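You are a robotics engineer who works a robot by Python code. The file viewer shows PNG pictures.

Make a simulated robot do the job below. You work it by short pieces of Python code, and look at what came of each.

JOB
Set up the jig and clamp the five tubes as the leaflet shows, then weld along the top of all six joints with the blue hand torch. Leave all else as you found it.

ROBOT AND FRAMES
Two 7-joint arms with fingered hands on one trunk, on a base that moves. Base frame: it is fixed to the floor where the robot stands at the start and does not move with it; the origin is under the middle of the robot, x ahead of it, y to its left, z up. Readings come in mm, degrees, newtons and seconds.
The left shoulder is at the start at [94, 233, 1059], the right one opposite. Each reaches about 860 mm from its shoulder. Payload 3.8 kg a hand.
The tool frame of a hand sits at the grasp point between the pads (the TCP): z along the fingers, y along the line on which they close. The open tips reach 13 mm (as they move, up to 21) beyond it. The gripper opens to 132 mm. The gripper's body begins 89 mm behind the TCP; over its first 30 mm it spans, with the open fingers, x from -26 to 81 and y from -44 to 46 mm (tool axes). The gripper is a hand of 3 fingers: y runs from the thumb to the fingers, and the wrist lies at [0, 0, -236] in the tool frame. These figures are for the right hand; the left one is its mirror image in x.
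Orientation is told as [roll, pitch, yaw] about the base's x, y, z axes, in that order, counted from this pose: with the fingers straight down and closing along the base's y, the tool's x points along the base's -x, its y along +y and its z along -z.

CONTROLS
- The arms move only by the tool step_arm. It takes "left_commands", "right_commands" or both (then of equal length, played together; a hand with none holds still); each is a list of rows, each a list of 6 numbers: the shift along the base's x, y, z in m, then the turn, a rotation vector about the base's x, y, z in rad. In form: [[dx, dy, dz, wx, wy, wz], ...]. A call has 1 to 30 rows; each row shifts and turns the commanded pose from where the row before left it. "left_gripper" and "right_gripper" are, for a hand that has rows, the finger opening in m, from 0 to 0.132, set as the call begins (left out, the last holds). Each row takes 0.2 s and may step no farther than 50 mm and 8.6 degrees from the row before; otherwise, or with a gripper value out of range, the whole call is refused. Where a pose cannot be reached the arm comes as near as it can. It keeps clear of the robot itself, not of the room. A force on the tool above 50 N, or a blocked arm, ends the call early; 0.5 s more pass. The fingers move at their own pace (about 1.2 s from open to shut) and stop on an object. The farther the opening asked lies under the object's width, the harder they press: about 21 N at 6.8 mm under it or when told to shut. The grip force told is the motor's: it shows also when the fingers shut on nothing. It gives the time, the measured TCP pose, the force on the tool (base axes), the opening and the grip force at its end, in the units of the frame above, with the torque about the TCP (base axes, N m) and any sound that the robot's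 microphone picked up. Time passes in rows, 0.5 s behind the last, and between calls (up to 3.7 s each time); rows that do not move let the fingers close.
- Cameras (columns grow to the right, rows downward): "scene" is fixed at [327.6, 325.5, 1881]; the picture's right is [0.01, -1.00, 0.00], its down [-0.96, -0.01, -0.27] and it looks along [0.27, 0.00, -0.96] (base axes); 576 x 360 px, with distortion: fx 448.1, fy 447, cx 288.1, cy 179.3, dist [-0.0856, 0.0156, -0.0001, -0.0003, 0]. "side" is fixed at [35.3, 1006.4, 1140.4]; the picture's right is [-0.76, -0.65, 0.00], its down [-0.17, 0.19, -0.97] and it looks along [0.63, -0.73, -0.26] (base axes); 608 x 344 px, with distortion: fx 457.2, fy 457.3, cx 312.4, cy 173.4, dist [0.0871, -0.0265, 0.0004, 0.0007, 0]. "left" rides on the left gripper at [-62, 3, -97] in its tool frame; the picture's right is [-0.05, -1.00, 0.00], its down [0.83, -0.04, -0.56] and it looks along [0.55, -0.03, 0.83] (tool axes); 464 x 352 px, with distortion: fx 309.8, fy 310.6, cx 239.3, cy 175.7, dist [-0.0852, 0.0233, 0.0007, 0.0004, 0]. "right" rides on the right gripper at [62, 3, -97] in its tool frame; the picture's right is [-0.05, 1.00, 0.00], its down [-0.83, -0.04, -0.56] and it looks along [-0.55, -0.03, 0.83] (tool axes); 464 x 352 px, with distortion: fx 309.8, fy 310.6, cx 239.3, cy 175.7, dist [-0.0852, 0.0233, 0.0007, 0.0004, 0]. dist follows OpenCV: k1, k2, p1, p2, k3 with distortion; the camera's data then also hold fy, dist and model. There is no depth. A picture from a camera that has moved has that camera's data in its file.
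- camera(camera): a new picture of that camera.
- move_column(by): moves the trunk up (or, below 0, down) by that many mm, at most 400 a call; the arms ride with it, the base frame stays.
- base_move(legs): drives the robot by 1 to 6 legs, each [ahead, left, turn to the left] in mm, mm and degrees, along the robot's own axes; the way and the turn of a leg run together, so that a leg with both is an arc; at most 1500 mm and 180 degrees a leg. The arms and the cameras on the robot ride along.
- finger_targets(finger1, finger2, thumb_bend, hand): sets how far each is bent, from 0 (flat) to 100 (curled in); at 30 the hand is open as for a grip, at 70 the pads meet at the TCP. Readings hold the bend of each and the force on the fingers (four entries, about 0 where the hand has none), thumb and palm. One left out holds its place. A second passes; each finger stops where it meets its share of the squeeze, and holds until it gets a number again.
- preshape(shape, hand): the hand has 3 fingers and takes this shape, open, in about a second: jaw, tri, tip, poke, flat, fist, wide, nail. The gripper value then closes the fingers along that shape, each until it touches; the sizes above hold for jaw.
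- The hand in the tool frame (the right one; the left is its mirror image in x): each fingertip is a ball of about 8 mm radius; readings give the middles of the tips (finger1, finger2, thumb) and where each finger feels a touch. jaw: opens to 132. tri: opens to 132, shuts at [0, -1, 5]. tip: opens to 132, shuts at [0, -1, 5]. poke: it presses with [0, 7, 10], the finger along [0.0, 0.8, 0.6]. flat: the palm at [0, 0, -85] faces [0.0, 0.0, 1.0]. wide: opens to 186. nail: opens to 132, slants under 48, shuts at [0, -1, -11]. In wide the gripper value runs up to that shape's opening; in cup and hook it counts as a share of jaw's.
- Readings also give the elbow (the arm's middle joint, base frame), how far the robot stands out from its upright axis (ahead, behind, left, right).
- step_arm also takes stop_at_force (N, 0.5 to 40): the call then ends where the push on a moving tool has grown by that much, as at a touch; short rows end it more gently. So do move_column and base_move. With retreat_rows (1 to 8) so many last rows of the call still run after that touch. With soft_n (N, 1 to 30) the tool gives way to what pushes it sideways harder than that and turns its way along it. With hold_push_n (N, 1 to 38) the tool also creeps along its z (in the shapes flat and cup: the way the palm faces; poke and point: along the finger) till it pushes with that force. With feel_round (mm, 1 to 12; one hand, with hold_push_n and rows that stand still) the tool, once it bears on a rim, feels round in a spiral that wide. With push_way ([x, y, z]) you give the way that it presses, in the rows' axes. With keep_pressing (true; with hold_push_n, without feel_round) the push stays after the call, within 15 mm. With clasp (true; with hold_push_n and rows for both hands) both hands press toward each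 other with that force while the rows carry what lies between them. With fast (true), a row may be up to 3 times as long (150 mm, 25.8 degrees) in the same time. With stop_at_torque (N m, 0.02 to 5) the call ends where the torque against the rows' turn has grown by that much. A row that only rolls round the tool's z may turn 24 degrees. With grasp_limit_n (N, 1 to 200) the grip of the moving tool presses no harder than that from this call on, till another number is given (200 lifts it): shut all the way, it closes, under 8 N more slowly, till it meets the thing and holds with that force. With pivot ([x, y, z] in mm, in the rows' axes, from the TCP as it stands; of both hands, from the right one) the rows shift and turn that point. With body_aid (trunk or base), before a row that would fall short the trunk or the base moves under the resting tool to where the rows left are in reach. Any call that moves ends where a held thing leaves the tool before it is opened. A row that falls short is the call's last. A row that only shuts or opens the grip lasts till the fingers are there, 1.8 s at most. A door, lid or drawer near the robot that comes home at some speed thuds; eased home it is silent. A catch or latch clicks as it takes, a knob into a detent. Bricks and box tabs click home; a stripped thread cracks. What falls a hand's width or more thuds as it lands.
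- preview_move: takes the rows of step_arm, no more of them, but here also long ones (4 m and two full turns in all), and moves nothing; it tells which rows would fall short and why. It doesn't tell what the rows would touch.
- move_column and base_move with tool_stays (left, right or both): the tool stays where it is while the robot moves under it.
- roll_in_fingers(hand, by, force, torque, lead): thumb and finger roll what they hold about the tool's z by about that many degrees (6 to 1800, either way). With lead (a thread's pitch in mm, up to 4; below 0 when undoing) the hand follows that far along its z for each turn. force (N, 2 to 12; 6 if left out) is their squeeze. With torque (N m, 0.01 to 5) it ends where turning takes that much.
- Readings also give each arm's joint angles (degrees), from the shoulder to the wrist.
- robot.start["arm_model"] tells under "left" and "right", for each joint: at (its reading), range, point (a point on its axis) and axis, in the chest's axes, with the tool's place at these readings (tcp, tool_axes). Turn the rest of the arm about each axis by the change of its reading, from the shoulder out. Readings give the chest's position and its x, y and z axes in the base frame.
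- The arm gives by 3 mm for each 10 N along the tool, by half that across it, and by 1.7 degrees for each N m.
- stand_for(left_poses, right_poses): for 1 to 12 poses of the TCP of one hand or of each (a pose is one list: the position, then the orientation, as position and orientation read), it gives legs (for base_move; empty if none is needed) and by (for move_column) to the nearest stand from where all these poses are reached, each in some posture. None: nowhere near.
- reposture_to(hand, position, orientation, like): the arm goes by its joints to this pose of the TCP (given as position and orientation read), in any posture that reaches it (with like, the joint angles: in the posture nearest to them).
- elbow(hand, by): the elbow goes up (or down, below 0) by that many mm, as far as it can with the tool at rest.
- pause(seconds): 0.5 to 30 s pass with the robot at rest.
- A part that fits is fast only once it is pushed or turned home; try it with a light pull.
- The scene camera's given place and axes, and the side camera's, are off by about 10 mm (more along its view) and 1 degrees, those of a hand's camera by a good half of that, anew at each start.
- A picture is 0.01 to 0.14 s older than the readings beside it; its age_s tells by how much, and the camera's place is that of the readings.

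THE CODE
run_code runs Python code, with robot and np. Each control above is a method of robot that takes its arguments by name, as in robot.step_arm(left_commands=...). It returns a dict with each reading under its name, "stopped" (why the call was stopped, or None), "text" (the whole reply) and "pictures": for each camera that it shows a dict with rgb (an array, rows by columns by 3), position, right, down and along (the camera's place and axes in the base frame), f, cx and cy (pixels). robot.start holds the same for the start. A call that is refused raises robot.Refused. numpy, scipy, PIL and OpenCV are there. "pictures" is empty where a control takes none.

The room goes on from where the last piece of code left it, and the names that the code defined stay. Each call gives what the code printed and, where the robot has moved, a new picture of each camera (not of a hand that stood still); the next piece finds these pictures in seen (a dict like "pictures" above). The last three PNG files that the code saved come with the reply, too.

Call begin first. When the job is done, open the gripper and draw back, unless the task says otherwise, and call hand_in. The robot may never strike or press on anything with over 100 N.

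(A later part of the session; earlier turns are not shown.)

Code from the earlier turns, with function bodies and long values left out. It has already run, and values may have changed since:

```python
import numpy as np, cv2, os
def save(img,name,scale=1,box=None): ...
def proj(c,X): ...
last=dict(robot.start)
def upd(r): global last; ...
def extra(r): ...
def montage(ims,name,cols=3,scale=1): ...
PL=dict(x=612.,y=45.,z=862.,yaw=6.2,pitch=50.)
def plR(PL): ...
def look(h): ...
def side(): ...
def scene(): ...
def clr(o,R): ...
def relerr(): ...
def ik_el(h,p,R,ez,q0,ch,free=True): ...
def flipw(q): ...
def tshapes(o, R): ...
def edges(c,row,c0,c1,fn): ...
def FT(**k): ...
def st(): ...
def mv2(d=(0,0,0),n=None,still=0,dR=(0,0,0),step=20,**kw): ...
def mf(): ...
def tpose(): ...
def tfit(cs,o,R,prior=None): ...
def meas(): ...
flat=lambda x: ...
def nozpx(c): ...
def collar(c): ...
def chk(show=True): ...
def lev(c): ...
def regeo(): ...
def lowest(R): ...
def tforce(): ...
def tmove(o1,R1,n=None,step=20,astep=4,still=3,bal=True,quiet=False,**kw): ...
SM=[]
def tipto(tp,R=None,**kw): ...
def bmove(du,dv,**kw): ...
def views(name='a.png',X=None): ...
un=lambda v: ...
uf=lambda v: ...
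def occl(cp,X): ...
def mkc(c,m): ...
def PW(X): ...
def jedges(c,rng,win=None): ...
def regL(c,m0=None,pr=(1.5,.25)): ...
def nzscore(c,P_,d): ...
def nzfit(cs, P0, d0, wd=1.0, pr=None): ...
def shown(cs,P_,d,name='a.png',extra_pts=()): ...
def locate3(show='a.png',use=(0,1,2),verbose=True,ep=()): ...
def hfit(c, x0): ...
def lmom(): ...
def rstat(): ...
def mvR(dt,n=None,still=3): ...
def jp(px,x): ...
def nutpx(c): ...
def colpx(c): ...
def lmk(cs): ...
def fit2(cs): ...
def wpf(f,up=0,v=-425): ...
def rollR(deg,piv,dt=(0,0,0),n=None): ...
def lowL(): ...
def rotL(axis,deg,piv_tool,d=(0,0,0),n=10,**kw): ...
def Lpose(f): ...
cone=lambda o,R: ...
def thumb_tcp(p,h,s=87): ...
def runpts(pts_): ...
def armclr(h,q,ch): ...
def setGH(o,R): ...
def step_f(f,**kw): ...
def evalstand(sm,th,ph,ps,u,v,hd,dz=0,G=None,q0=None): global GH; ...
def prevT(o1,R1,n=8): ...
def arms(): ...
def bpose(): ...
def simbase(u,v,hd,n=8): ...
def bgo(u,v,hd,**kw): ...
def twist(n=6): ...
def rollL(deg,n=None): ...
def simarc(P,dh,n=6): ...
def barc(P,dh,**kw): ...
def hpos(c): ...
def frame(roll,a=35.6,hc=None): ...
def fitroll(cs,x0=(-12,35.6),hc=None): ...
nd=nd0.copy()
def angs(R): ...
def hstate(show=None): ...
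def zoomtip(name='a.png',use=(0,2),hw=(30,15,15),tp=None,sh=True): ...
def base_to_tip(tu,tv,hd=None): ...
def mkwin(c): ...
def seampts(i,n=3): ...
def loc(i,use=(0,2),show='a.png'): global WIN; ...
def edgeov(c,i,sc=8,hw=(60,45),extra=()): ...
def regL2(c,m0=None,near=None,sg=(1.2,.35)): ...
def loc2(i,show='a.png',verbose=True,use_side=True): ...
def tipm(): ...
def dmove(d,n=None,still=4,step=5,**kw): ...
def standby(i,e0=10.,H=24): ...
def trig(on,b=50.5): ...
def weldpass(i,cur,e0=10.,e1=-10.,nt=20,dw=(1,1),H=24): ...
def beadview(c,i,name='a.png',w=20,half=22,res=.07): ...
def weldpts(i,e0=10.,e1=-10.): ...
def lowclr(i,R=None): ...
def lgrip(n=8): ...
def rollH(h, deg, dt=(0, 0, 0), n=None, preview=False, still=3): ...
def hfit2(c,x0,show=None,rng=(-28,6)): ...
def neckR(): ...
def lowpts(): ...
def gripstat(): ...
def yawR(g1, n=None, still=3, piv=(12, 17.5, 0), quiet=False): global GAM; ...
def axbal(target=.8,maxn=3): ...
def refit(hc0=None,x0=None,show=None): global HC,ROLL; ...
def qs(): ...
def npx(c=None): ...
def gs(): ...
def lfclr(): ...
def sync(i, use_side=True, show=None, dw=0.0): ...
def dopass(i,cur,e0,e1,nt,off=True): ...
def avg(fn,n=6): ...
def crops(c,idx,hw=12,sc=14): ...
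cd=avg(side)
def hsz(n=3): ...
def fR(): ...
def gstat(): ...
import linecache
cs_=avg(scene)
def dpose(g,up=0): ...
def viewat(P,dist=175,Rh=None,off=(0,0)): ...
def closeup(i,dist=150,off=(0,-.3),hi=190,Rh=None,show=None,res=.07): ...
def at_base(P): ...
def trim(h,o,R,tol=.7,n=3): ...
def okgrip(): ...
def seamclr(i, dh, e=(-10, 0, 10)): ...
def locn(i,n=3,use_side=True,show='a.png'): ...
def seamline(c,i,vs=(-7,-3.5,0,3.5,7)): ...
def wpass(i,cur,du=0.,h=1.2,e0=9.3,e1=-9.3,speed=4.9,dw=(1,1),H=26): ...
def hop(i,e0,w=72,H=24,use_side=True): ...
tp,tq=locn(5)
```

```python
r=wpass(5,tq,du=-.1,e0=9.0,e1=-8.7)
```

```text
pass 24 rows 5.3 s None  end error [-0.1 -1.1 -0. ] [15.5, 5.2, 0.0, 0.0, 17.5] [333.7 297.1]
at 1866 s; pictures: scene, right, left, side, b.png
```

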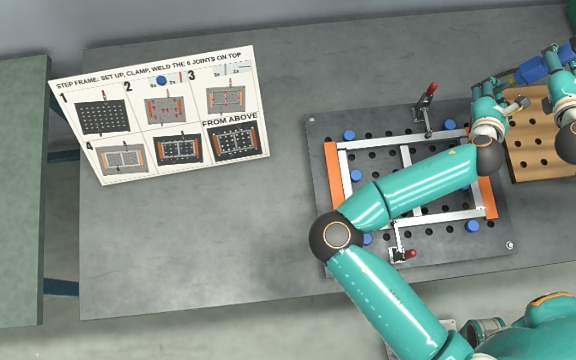

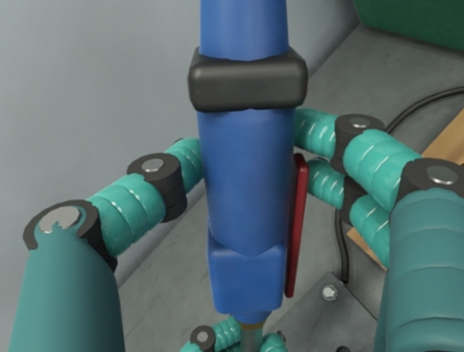

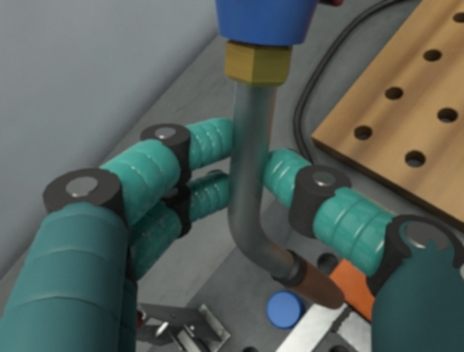

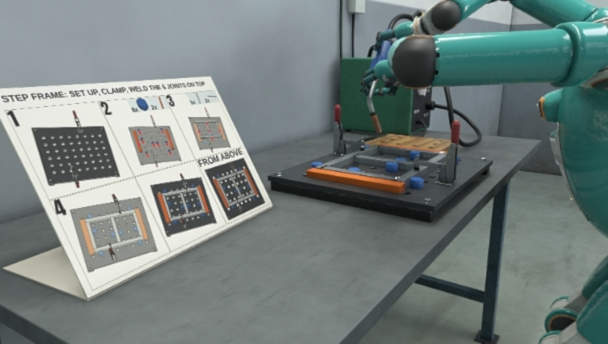

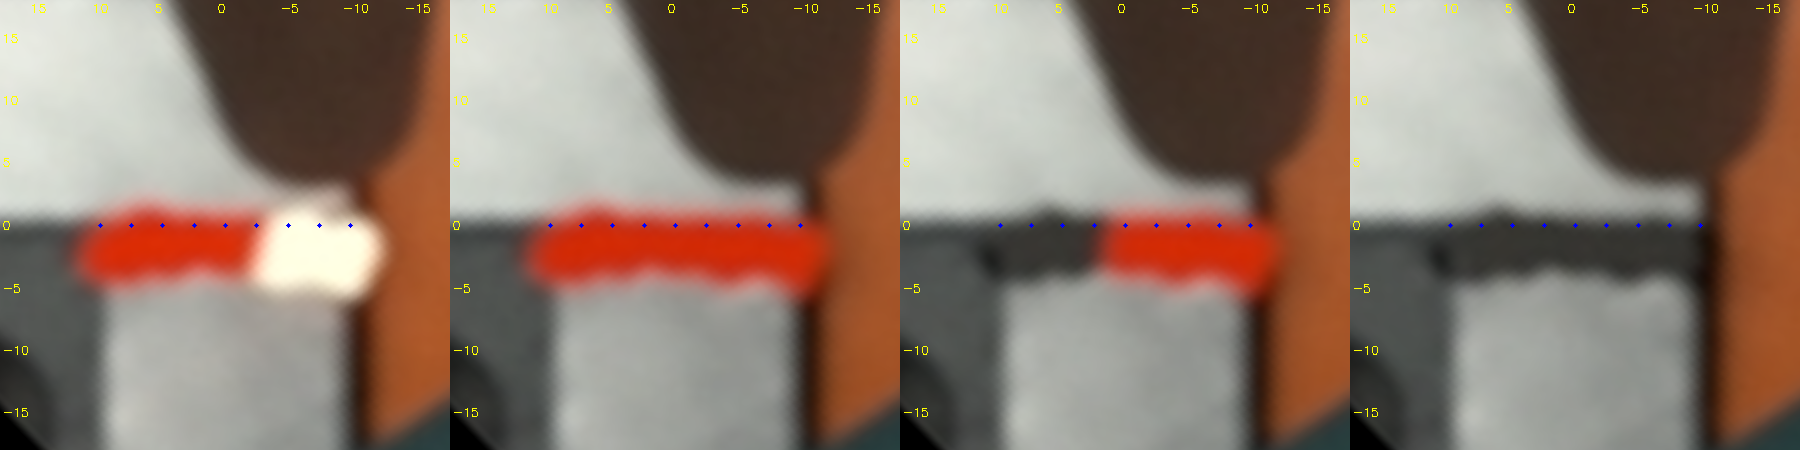

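```python
def mtip(i):
    loc2(i,show=None,verbose=False,use_side=False);return loc2.tq.copy()
def rows2(D):
    rows=[list(np.r_[plR(PL)@np.array(x,float)/1000,0,0,0]) for x in D];return upd(robot.step_arm(left_commands=rows,right_commands=rows))
a,b,up=weldpts(5,9.)
for k in range(4):
    standby(5,9.,H=50);p0=mtip(5);m0=tipm();d0=-up*24
    rows2([d0*.55,d0*.45]+[np.zeros(3)]*1);p1=mtip(5);m1=tipm()
    rows2([[0,-1,0]]*9);p2=mtip(5);m2=tipm()
    rows2([[0,-1,0]]*9);p3=mtip(5);m3=tipm()
    print('  cam err',(p1-p0-d0).round(1),(p2-p0-d0-[0,-9,0]).round(1),(p3-p0-d0-[0,-18,0]).round(1),' read err',(m1-m0-d0).round(1),(m2-m0-d0-[0,-9,0]).round(1),(m3-m0-d0-[0,-18,0]).round(1),npx())
```

```text
standby [  98.8 -138.1   69.4]
  cam err [-0.8 -0.6 -1.6] [-0.3  0.6  0.1] [-1.  -0.3 -0.6]  read err [ 0.1 -0.3 -1.6] [0.8 0.3 0.1] [-0.5 -0.5 -0.6] [334.3 297.3]
standby [ 100.2 -137.3   70.1]
  cam err [-1.3  0.5  0.6] [ 0.  -0.2  0.5] [ 0.4 -1.4 -0.6]  read err [-0.6  0.1  0.6] [-0.3 -1.1  0.5] [-0.9  0.4 -0.6] [334.  296.6]
standby [ 101.3 -139.1   71.2]
  cam err [ 0.3  0.1 -0.3] [-0.7  1.5 -0.3] [-2.3 -0.  -0.2]  read err [-0.8  0.  -0.3] [-1.7  1.5 -0.3] [-1.2  0.7 -0.2] [335.8 298.6]
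standby [  99.6 -137.1   70. ]
  cam err [-0.9 -0.9 -0.4] [-1.3 -0.3  0.2] [-1.3 -2.2 -0.1]  read err [-0.  -0.4 -0.4] [0.1 0.1 0.2] [-1.3 -1.3 -0.1] [334.7 298.3]
at 1895 s; pictures: scene, side
```

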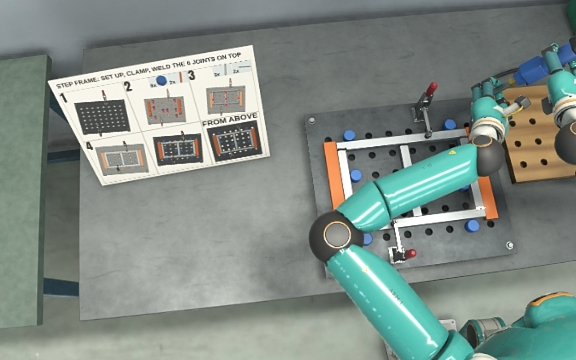

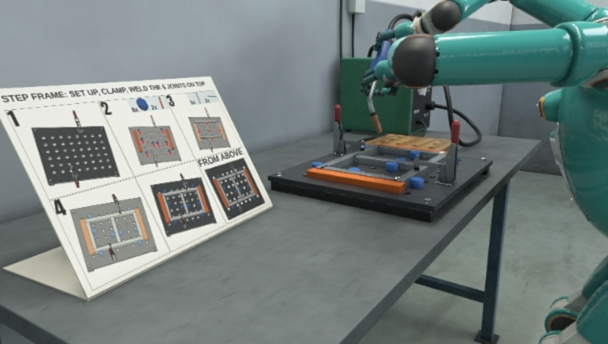

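```python
cdn=avg(side,6)
def crop(c,P,hw,hh,sc):
    u=proj(c,PW(P)).round().astype(int);x0,y0=max(0,u[0]-hw),max(0,u[1]-hh);im=cv2.resize(c['rgb'][y0:u[1]+hh,x0:u[0]+hw],None,fx=sc,fy=sc,interpolation=cv2.INTER_CUBIC).copy();return im,np.array([x0,y0])
ims=[]
for c in(cdn,cs_):
    for s in(-1,1):
        im,o_=crop(c,[s*150,-s*60,65],45,45,7)
        for P in([179,-60,145],[179,-60,100],[179,-60,0],[100,-60,20],[100,-60,71]):
            q=(proj(c,PW(np.array(P)*[s,s,1]))-o_+.5)*7;cv2.circle(im,(int(q[0]),int(q[1])),3,(255,255,0),-1)
        ims.append(im)
montage(ims,'a.png',2)
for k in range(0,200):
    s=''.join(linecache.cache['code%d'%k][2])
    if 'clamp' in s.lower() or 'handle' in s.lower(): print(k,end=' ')
```

```text
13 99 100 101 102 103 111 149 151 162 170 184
at 1895 s; pictures: a.png
```

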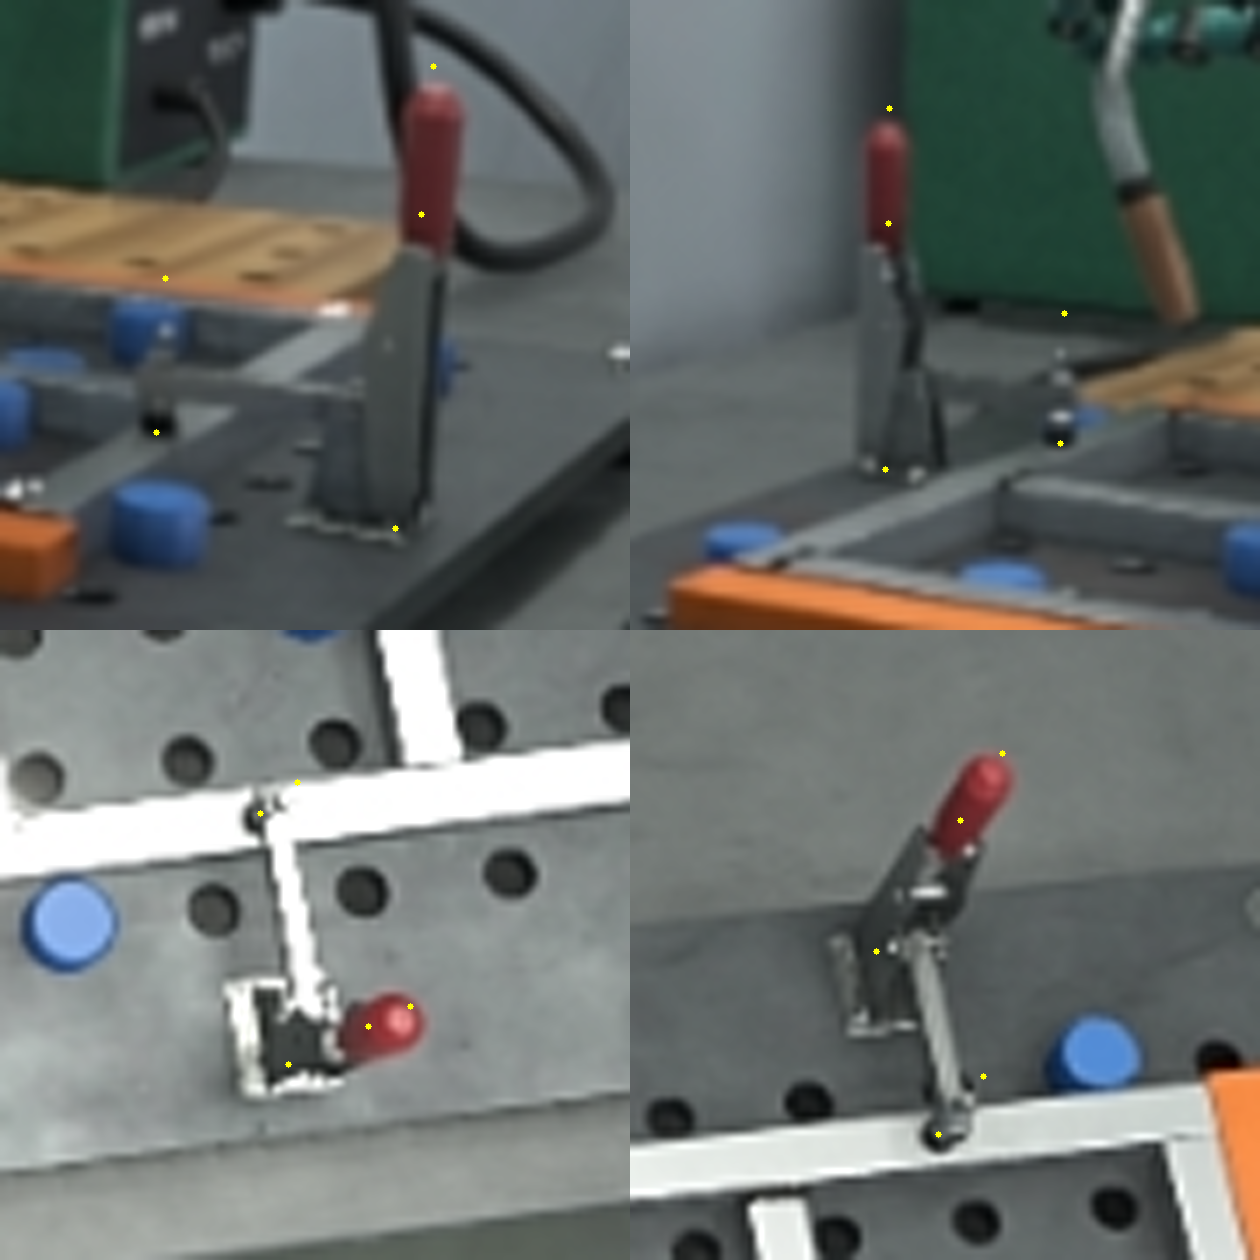

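```python
csn=avg(scene,6)
montage(crops(cd,[0,2,3,4,5],hw=10,sc=16)+crops(cdn,[0,2,3,4,5],hw=10,sc=16)+crops(csn,[0,2,3,4,5],hw=10,sc=16),'a.png',5)
save(csn['rgb'],'b.png',2)
for c in(cd,cdn):
    u=proj(c,PW([*SM[0],20])).round().astype(int);print(c['rgb'][u[1]-3:u[1]+4,u[0]-5:u[0]+6,1])
```

```text
[[ 67  71  73  76  77  78  78  79  78  78  80]
 [ 74  77  78  80  80  83  85  86  84  89 110]
 [100  98  96  93 106 136 144 147 137 123 137]
 [126 126 124 131 174 226 237 231 207 151 143]
 [132 130 123 146 203 231 234 208 176 148 144]
 [ 90 105  92  77 100 126 157 155 150 148 147]
 [ 83  81  75  61  56  80 125 144 149 145 141]]
[[ 56  57  57  58  56  54  54  52  53  54  58]
 [ 60  60  59  58  57  59  54  57  59  61  76]
 [ 79  75  70  66  83 111  79 101 106  86  93]
 [ 97  94  89  98 154 195 119 153 162 108  97]
 [100  97  90 119 190 203 110 106 120 102 101]
 [ 75  89  71  56  88 101  89  94 102 102 104]
 [ 71  67  59  41  36  56  92 105 105 100 101]]
at 1895 s; pictures: a.png, b.png
```

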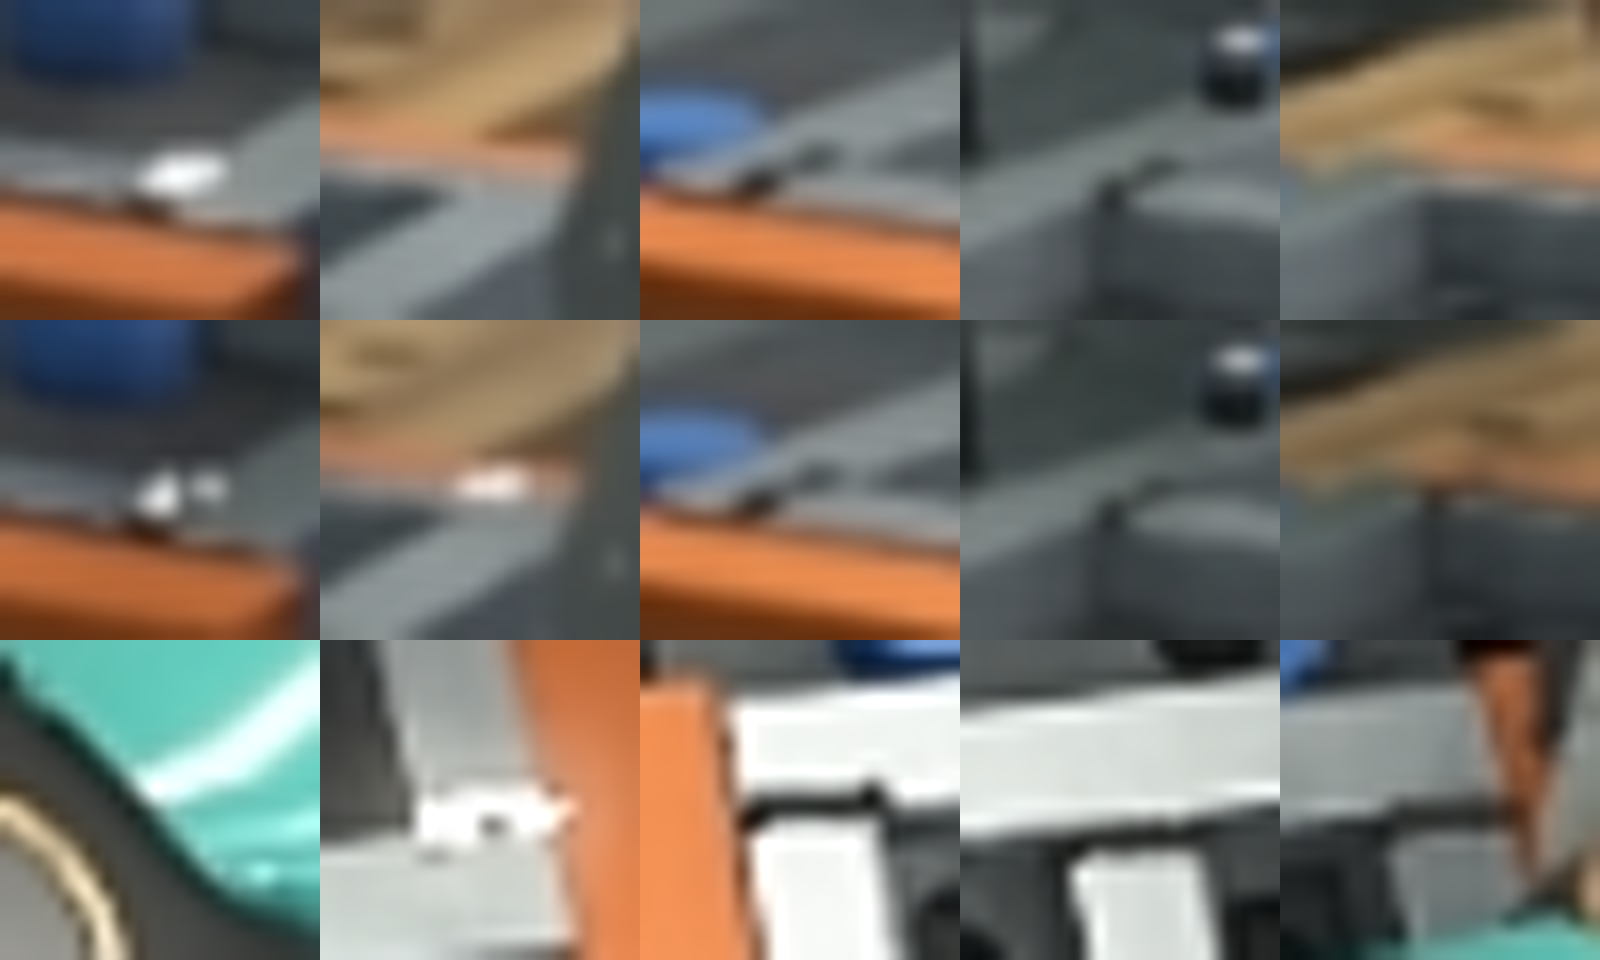

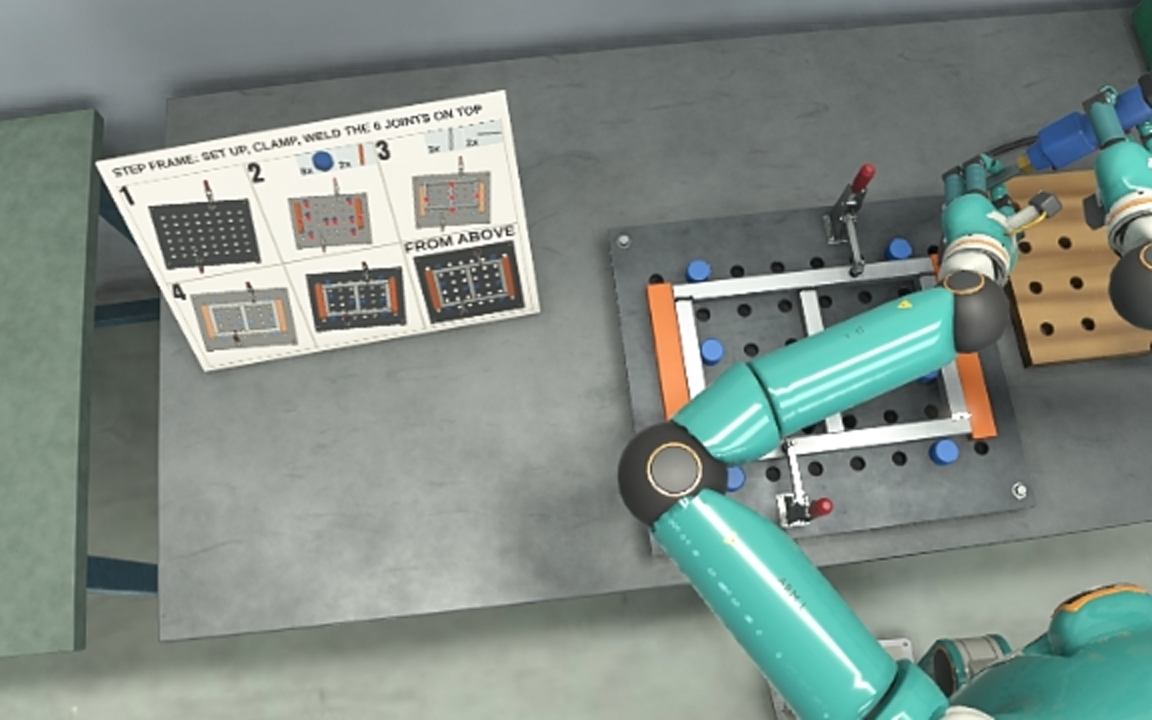

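```python
o,R=tpose();tmove(o+[0,0,80-tipm()[2]],R,step=7,quiet=True)
base_to_tip(35,-140);base_to_tip(35,10)
tp=hop(4,9.3,w=72)
```

```text
min clr L,R,torch,armL,armR [ 94. 237.  80.  92. 274.] tip end [  35.  -140.    80.1]
base [-552.4 -174.1    0.7] None  tip [  34.6 -140.1   79.7] FL [ 2.5 -0.2 -0.7] FR [ 3.1  3.7 -1.2] sum [-0.1  0.4 -6.9] [15.8, 4.9, 0.0, 0.1, 17.4] [11.2, 7.8, 0.0, 0.0, 17.8]
min clr L,R,torch,armL,armR [ 93. 169.  51.  95. 210.] tip end [35.  10.  79.7]
base [-549.9  -27.5    0.4] None  tip [34.4  8.7 79.7] FL [ 2.5 -0.3 -0.7] FR [ 2.7  4.  -1.4] sum [ 0.1 -0.1 -6.7] [16.1, 4.8, 0.1, 0.1, 17.1] [11.1, 7.9, 0.1, 0.0, 17.8]
min clr L,R,torch,armL,armR [ 68. 139.  62. 131. 215.] tip end [99.6 11.2 79.7]
base [-483.6  -23.3    0.6] None  tip [100.9  11.5  78.7] FL [ 2.7  0.2 -1.3] FR [ 3.4  4.8 -1.2] sum [-0.1 -0.6 -8.2] [16.1, 5.0, 0.0, 0.1, 16.8] [11.2, 8.0, 0.1, 0.0, 17.7]
   npx [332.2 300.1] hsz (array([ 60.5, 110.6, 201.7, 288. , 206.8, 293. ]), np.float64(50.1)) FRtool [-3.4  4.7  1.7] bend [61.0, 57.0, 62.0] touchL [2.9 2.6 2. ]
low clearance [ 33.  94.  34. 121. 193.]
wire [99.5 13.1 80.5] at model height [99.7 13.2 78.7] model [100.9  11.5  78.7] dist 223.2 reg [-0.   0.2  2.5 -0.1 -0.2  0.4] 99 0.12 [(46, 0.14, 0.67), (10, 0.06, 0.36)]
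at 1904 s; pictures: scene, right, left, side, a.png
```

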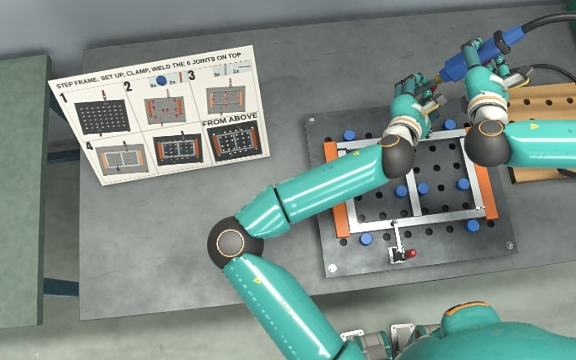

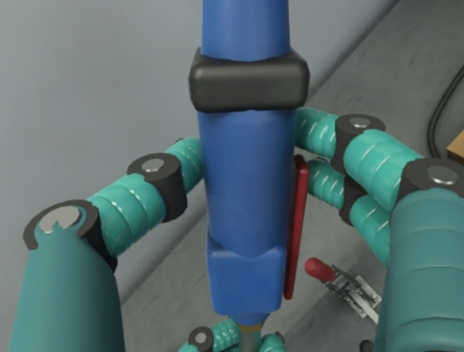

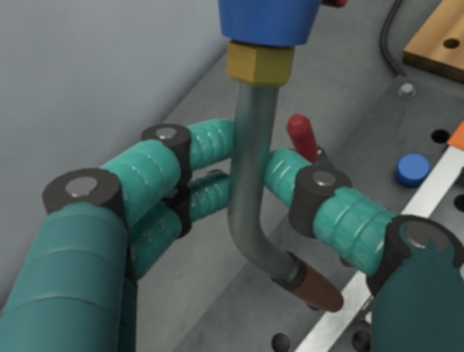

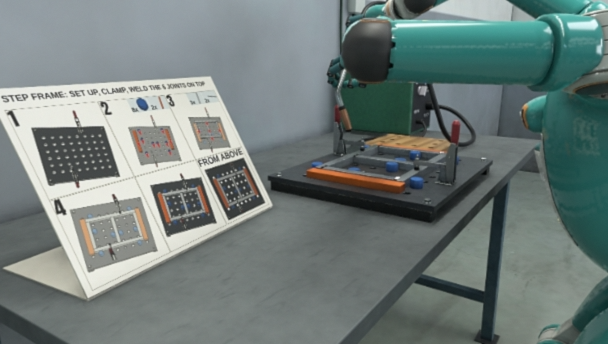

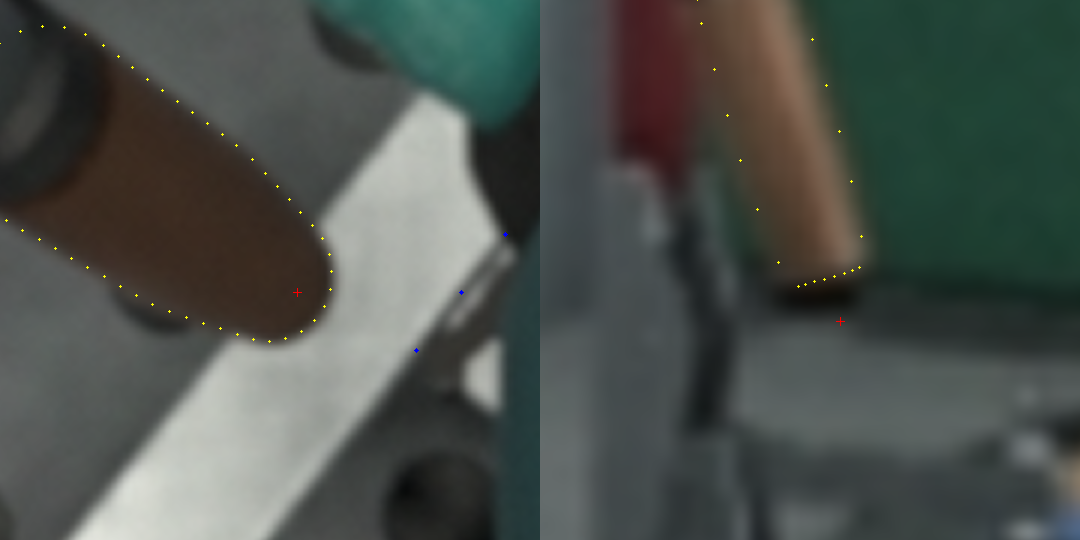

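```python
def avgtip(i,n=5):
    P=[mtip(i)];M=[tipm()];o,R=tpose();d=R@nd;up=-(d+[0,0,-1]);up/=up[2]
    for k in range(n-1):
        rows2([up*6,up*6,-up*6,-up*6,[0,0,0]]);P.append(mtip(i));M.append(tipm())
    P=np.array(P);print('tips',P.round(1).tolist(),'mean',P.mean(0).round(2),'sd',P.std(0).round(2),'model mean',np.mean(M,0).round(2));return P.mean(0)
o,R=tpose();setGH(o+[-1.,1.,.5],R)
standby(4,9.3);tp,tq=locn(4,n=1);cur=avgtip(4);rstat();print(lowclr(4))
print(seamline(loc2.cs[0],4));beadview(loc2.cs[0],4,'b.png');
```

```text
standby [95.1  9.2 44.5]
wire [93.7 11.3 43.4] at model height [93.6 11.3 44.5] model [95.1  9.2 44.5] dist 224.6 reg [-0.8 -0.1  2.4 -0.  -0.4  0.4] 114 0.13 [(57, -0.07, 0.61), (15, -0.02, 0.38)]
mean [93.67 11.31 43.42] sd [0. 0. 0.] at model height [93.56 11.29 44.45] d [-0.403 -0.028 -0.915]
tips [[94.2, 11.3, 44.5], [93.7, 11.2, 44.7], [93.6, 10.8, 44.0], [93.5, 11.1, 44.0], [93.6, 11.0, 44.2]] mean [93.71 11.1  44.26] sd [0.26 0.17 0.25] model mean [94.53  9.73 44.26]
FL [ 2.1  0.7 -1. ] FR [ 3.8  3.4 -1. ] ML(tool) [ 0.04  0.05 -0.02] ff [15.4, 5.1, 0.0, 0.0, 16.9] [11.2, 7.6, 0.0, 0.0, 18.1] gapL 10.5 touch [[11.6, 18.7, 3.6], [-10.8, 23.8, 5.5], [0.0, -14.8, 3.4]]
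[ 31.  93.  34. 123. 194.]
[(-7, 0.0, 63, 54), (-3.5, 0.0, 58, 54), (0, 0.0, 62, 54), (3.5, 0.0, 56, 54), (7, 0.0, 55, 52)]
at 1912 s; pictures: scene, right, left, side, a.png, b.png
```

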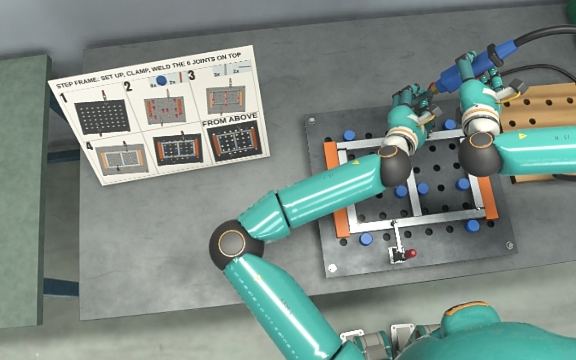

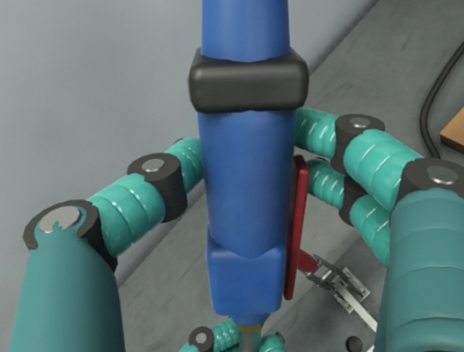

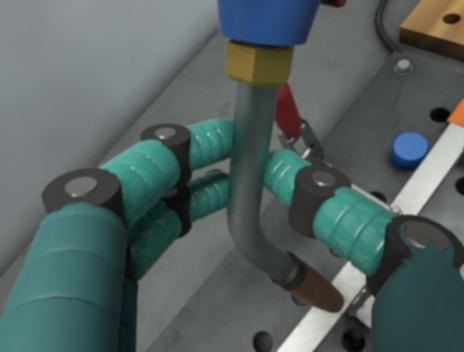

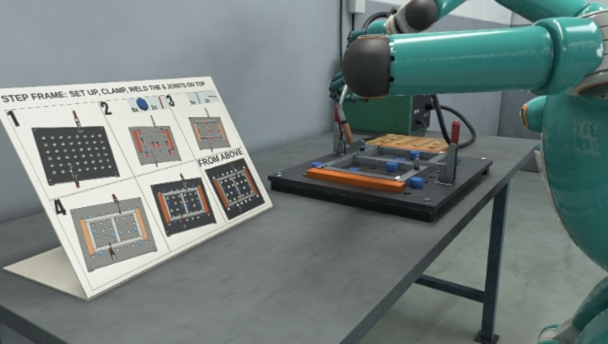

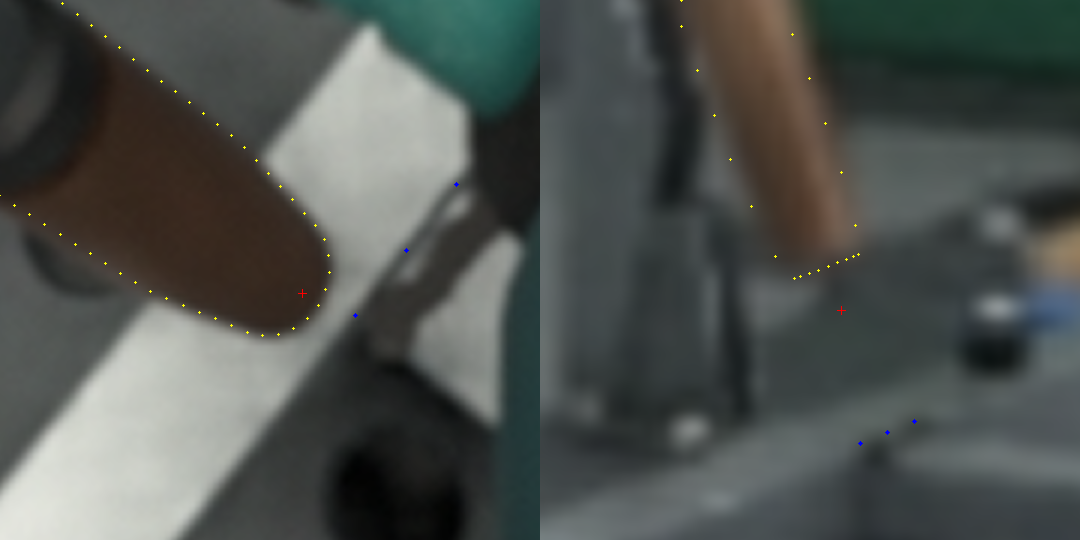

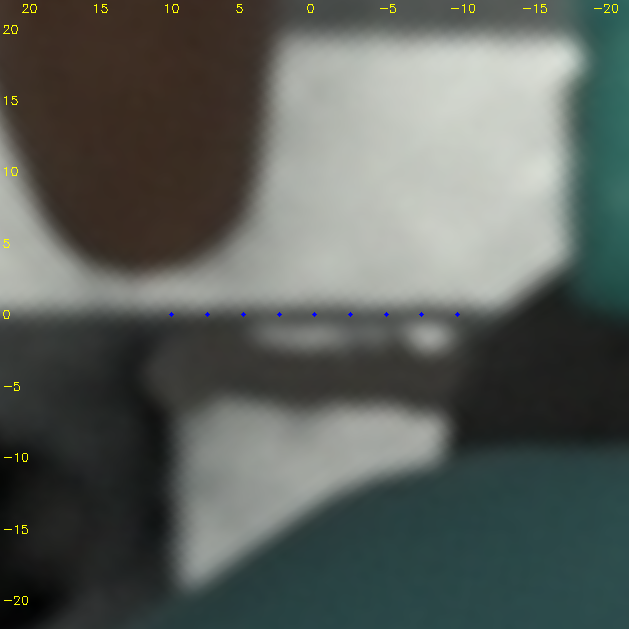

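```python
def rehearse(i,n=3,L=-18.):
    o,R=tpose();d=R@nd;up=-(d+[0,0,-1]);up/=up[2];Z=np.zeros(3);E=[]
    rows2([up*12]*2+[Z])
    for k in range(n):
        rows2([up*6,up*6,-up*6,-up*6,Z]);p0=mtip(i);d0=-up*24
        rows2([d0*.55,d0*.45,Z]+[[0,L/18,0]]*3);p1=mtip(i)
        rows2([[0,L/18,0]]*6);p2=mtip(i)
        rows2([[0,L/18,0]]*6);p3=mtip(i)
        e=np.array([p1-p0-d0-[0,L/6,0],p2-p0-d0-[0,L/2,0],p3-p0-d0-[0,L*5/6,0]]);E.append(e);print(e.round(1).tolist())
        rows2([up*12]*2+[[0,-L*5/18,0]]*3+[Z])
    rows2([-up*6]*4+[Z]);E=np.array(E);print('mean',E.mean(0).round(2).tolist(),'all',E.mean((0,1)).round(2));return E.mean(0)
E4=rehearse(4)
cur=avgtip(4,4)
```

```text
[[1.2, 0.3, 0.1], [0.0, -0.3, 0.1], [0.3, -0.2, -0.1]]
[[-1.4, -0.6, -0.2], [-1.4, -1.4, -0.9], [-1.1, -0.8, -0.6]]
[[-0.9, -0.9, -0.9], [-0.1, -1.3, 0.1], [-0.1, 0.1, 0.3]]
mean [[-0.39, -0.42, -0.3], [-0.48, -0.99, -0.24], [-0.33, -0.32, -0.15]] all [-0.4  -0.57 -0.23]
tips [[91.1, 12.2, 43.7], [91.3, 11.8, 44.6], [91.4, 11.9, 44.9], [92.4, 11.6, 44.3]] mean [91.53 11.88 44.36] sd [0.5  0.23 0.43] model mean [93.51  9.73 44.36]
at 1940 s; pictures: scene, side
```

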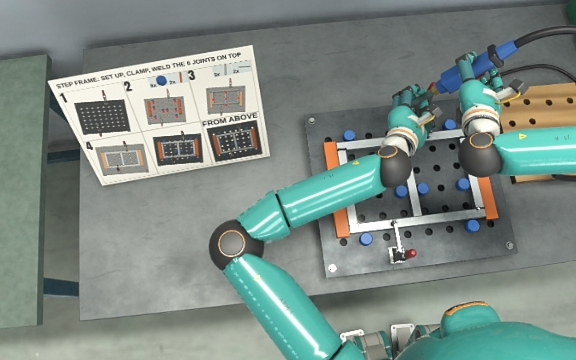

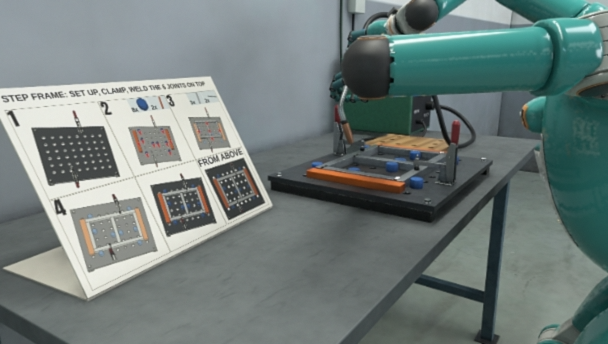

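```python
gstat();P=[mtip(4) for k in range(3)];print(np.round(P,2));im=beadview(loc2.cs[0],4,'a.png')
now=np.mean(P,0);cur2=(now+cur)/2;print(cur2)
r=wpass(4,cur2,du=-.15+.4,e0=9.5,e1=-9.3)
```

```text
npx [332.6 301.9] hsz (array([ 61.4, 111.9, 204.4, 291.1, 207.9, 295. ]), np.float64(50.5)) FRtool [-3.8  3.3  1.4] bend [60.0, 56.0, 62.0] touchL [2.1 1.8 2. ]
[[92.36 11.53 44.26]
 [92.39 11.54 44.26]
 [92.4  11.56 44.26]]
[91.957 11.709 44.312]
pass 25 rows 5.6 s None  end error [-0.6  0.1 -0.7] [15.5, 5.9, 0.1, 0.0, 17.9] [332.7 302.1]
at 1953 s; pictures: scene, right, left, side, a.png, b.png
```

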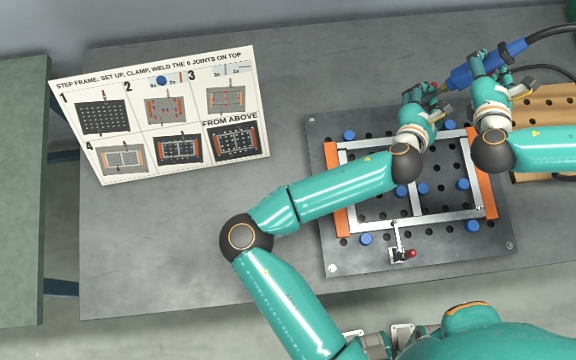

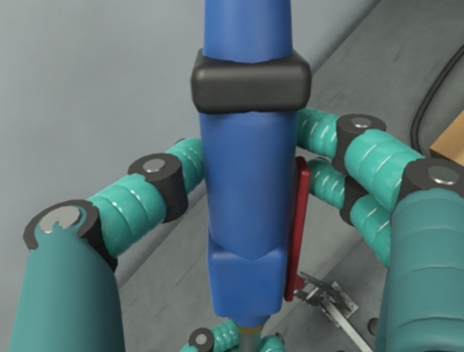

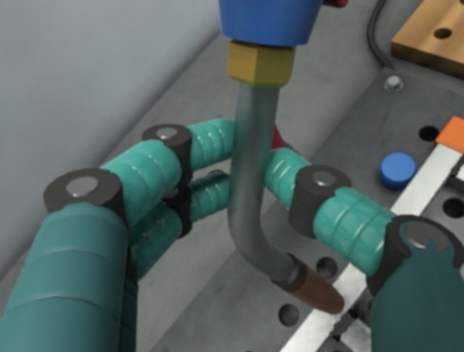

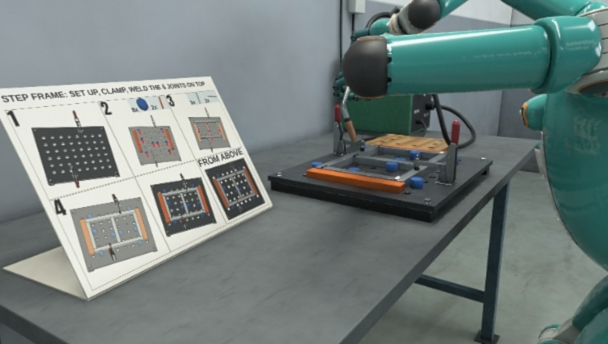

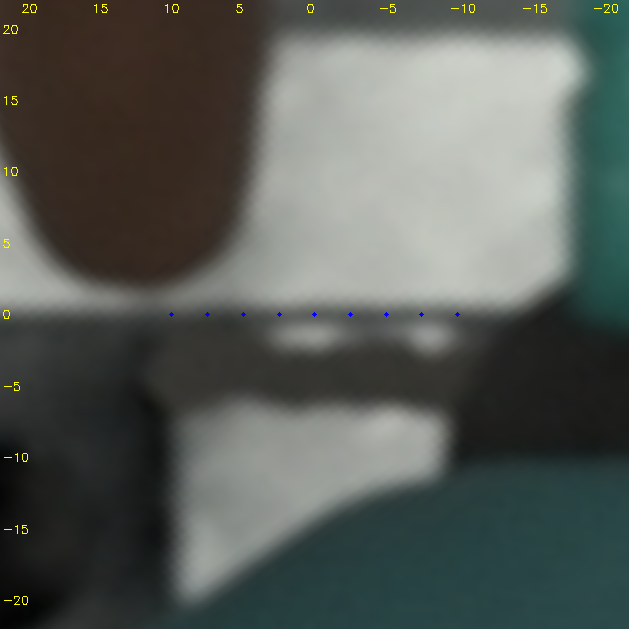

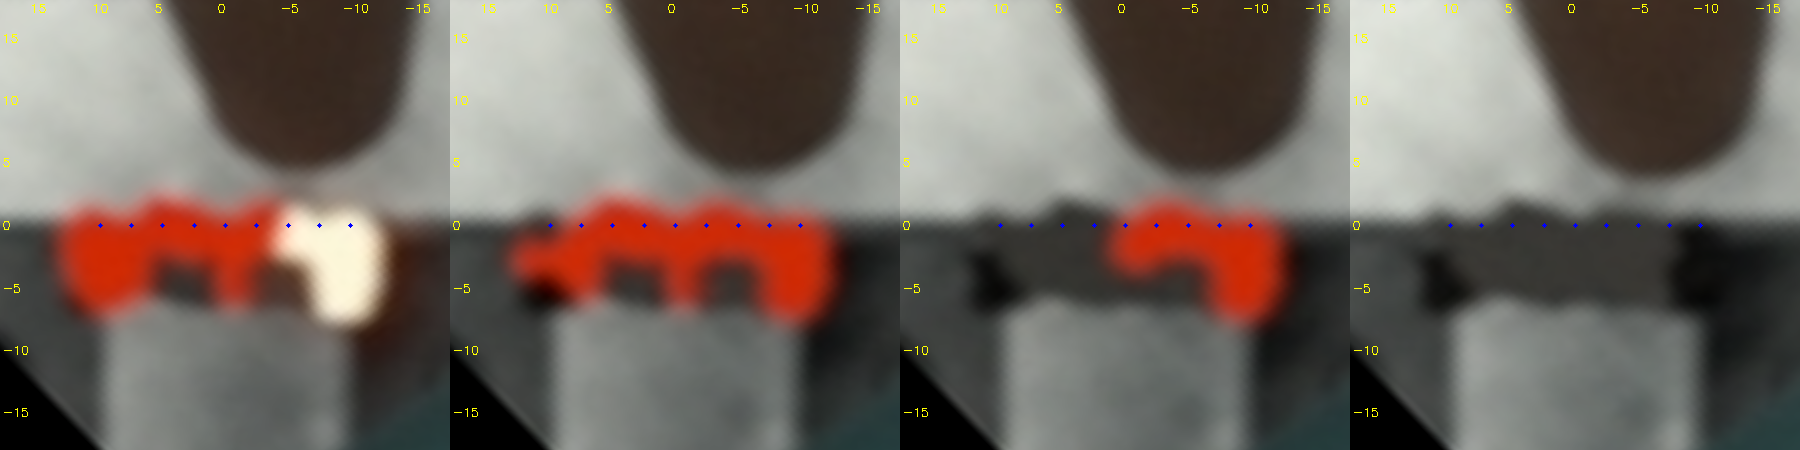

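```python
tp=hop(1,9.3,w=76);arms()
for dh in(-8,0,8,15): print(dh,*seamclr(1,dh))
```

```text
min clr L,R,torch,armL,armR [ 77. 154.  44.  86. 186.] tip end [-78.7  10.8  75.4]
base [-659.4   -4.7    0.7] None  tip [-77.   11.7  75.5] FL [ 2.1  0.6 -0.4] FR [ 3.6  4.1 -1.4] sum [-0.6 -0.5 -7.6] [15.2, 5.6, 0.1, 0.1, 17.1] [10.9, 7.3, 0.0, 0.1, 18.0]
   npx [331.7 304.6] hsz (array([ 60.7, 111. , 204.4, 290.5, 207.1, 294.1]), np.float64(50.3)) FRtool [-3.6  4.   1.8] bend [61.0, 56.0, 62.0] touchL [2.7 3.1 2.5]
low clearance [ 25. 141.  35.  26. 136.]
wire [-79.5  14.2  77.9] at model height [-79.2  14.2  75.5] model [-77.   11.7  75.5] dist 221.4 reg [ 1.  -0.8  2.7 -0.2  0.1  0.4] 347 0.26 [(51, -0.13, 0.3), (13, 0.01, 0.54)]
   qL [96.7, 55.1, -61.2, 111.7, 43.7, -54.0, 118.4] qR [143.2, 45.9, -103.9, 103.5, 55.4, -90.2, -126.2] armclr [84, 185] elbows [-308.  394.  270.] [-325. -287.  470.] clr [ 77. 189.  44.]
-8 [ 26. 134.  35.  28. 130.] [-668.   74.]
0 [ 24. 140.  35.  26. 136.] [-671.   -7.]
8 [ 23. 147.  34.  27. 143.] [-663.  -88.]
15 [ 23. 152.  33.  29. 149.] [-647. -157.]
at 1957 s; pictures: scene, right, left, side, a.png
```

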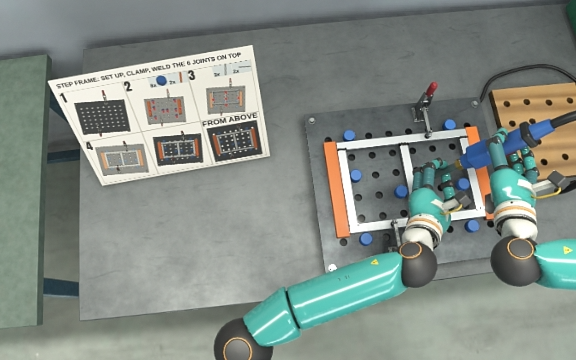

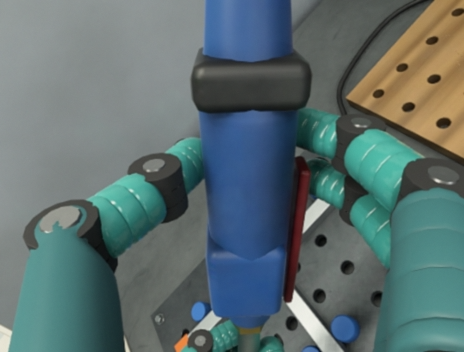

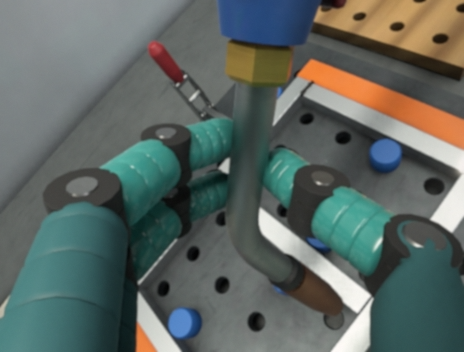

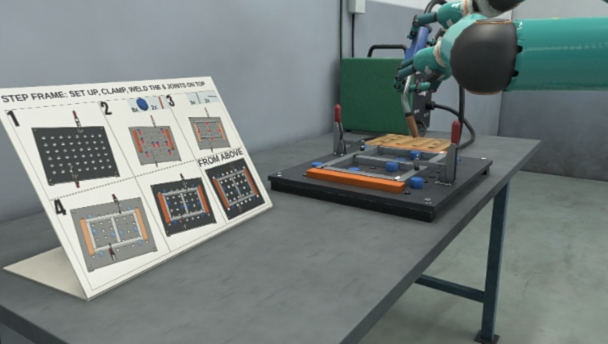

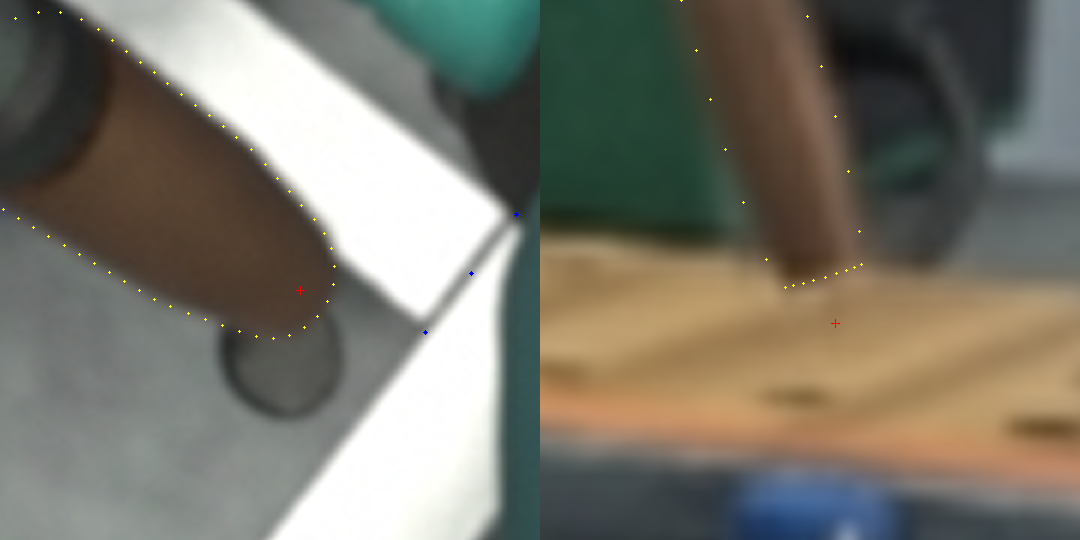

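```python
o,R=tpose();setGH(o+[-2.3,2.4,1.2],R)
standby(1,9.3,H=25);tp,tq=locn(1,n=2);rstat();print(lowclr(1),clr(*tpose()))
print(seamline(loc2.cs[0],1));beadview(loc2.cs[0],1,'b.png')
save(side()['rgb'],'c.png',5,box=(380,20,580,200))
```

```text
standby [-85.1   8.9  45.2]
wire [-84.8   9.6  46.3] at model height [-84.7   9.6  45.2] model [-85.1   8.9  45.2] dist 221.4 reg [ 2.  -0.2  2.3 -0.2  0.   0.4] 267 0.29 [(52, -0.13, 0.66), (19, -0.04, 0.43)]
mean [-84.79   9.59  46.31] sd [0.02 0.   0.01] at model height [-84.68   9.62  45.21] d [-0.343 -0.029 -0.939]
FL [ 1.7  0.4 -0.8] FR [ 3.9  3.6 -1.2] ML(tool) [ 0.03  0.02 -0.01] ff [14.9, 5.7, 0.0, 0.0, 17.3] [10.5, 8.3, 0.1, 0.0, 18.6] gapL 9.5 touch [[12.1, 19.5, 3.6], [-10.8, 24.3, 5.7], [0.2, -14.4, 2.9]]
[ 24. 142.  35.  25. 135.] [ 48. 164.  36.]
[(-7, 0.49, 251, 122), (-3.5, 0.44, 251, 126), (0, 0.46, 249, 124), (3.5, 0.37, 239, 126), (7, 0.4, 217, 123)]
at 1959 s; pictures: scene, right, left, side, a.png, b.png, c.png
```

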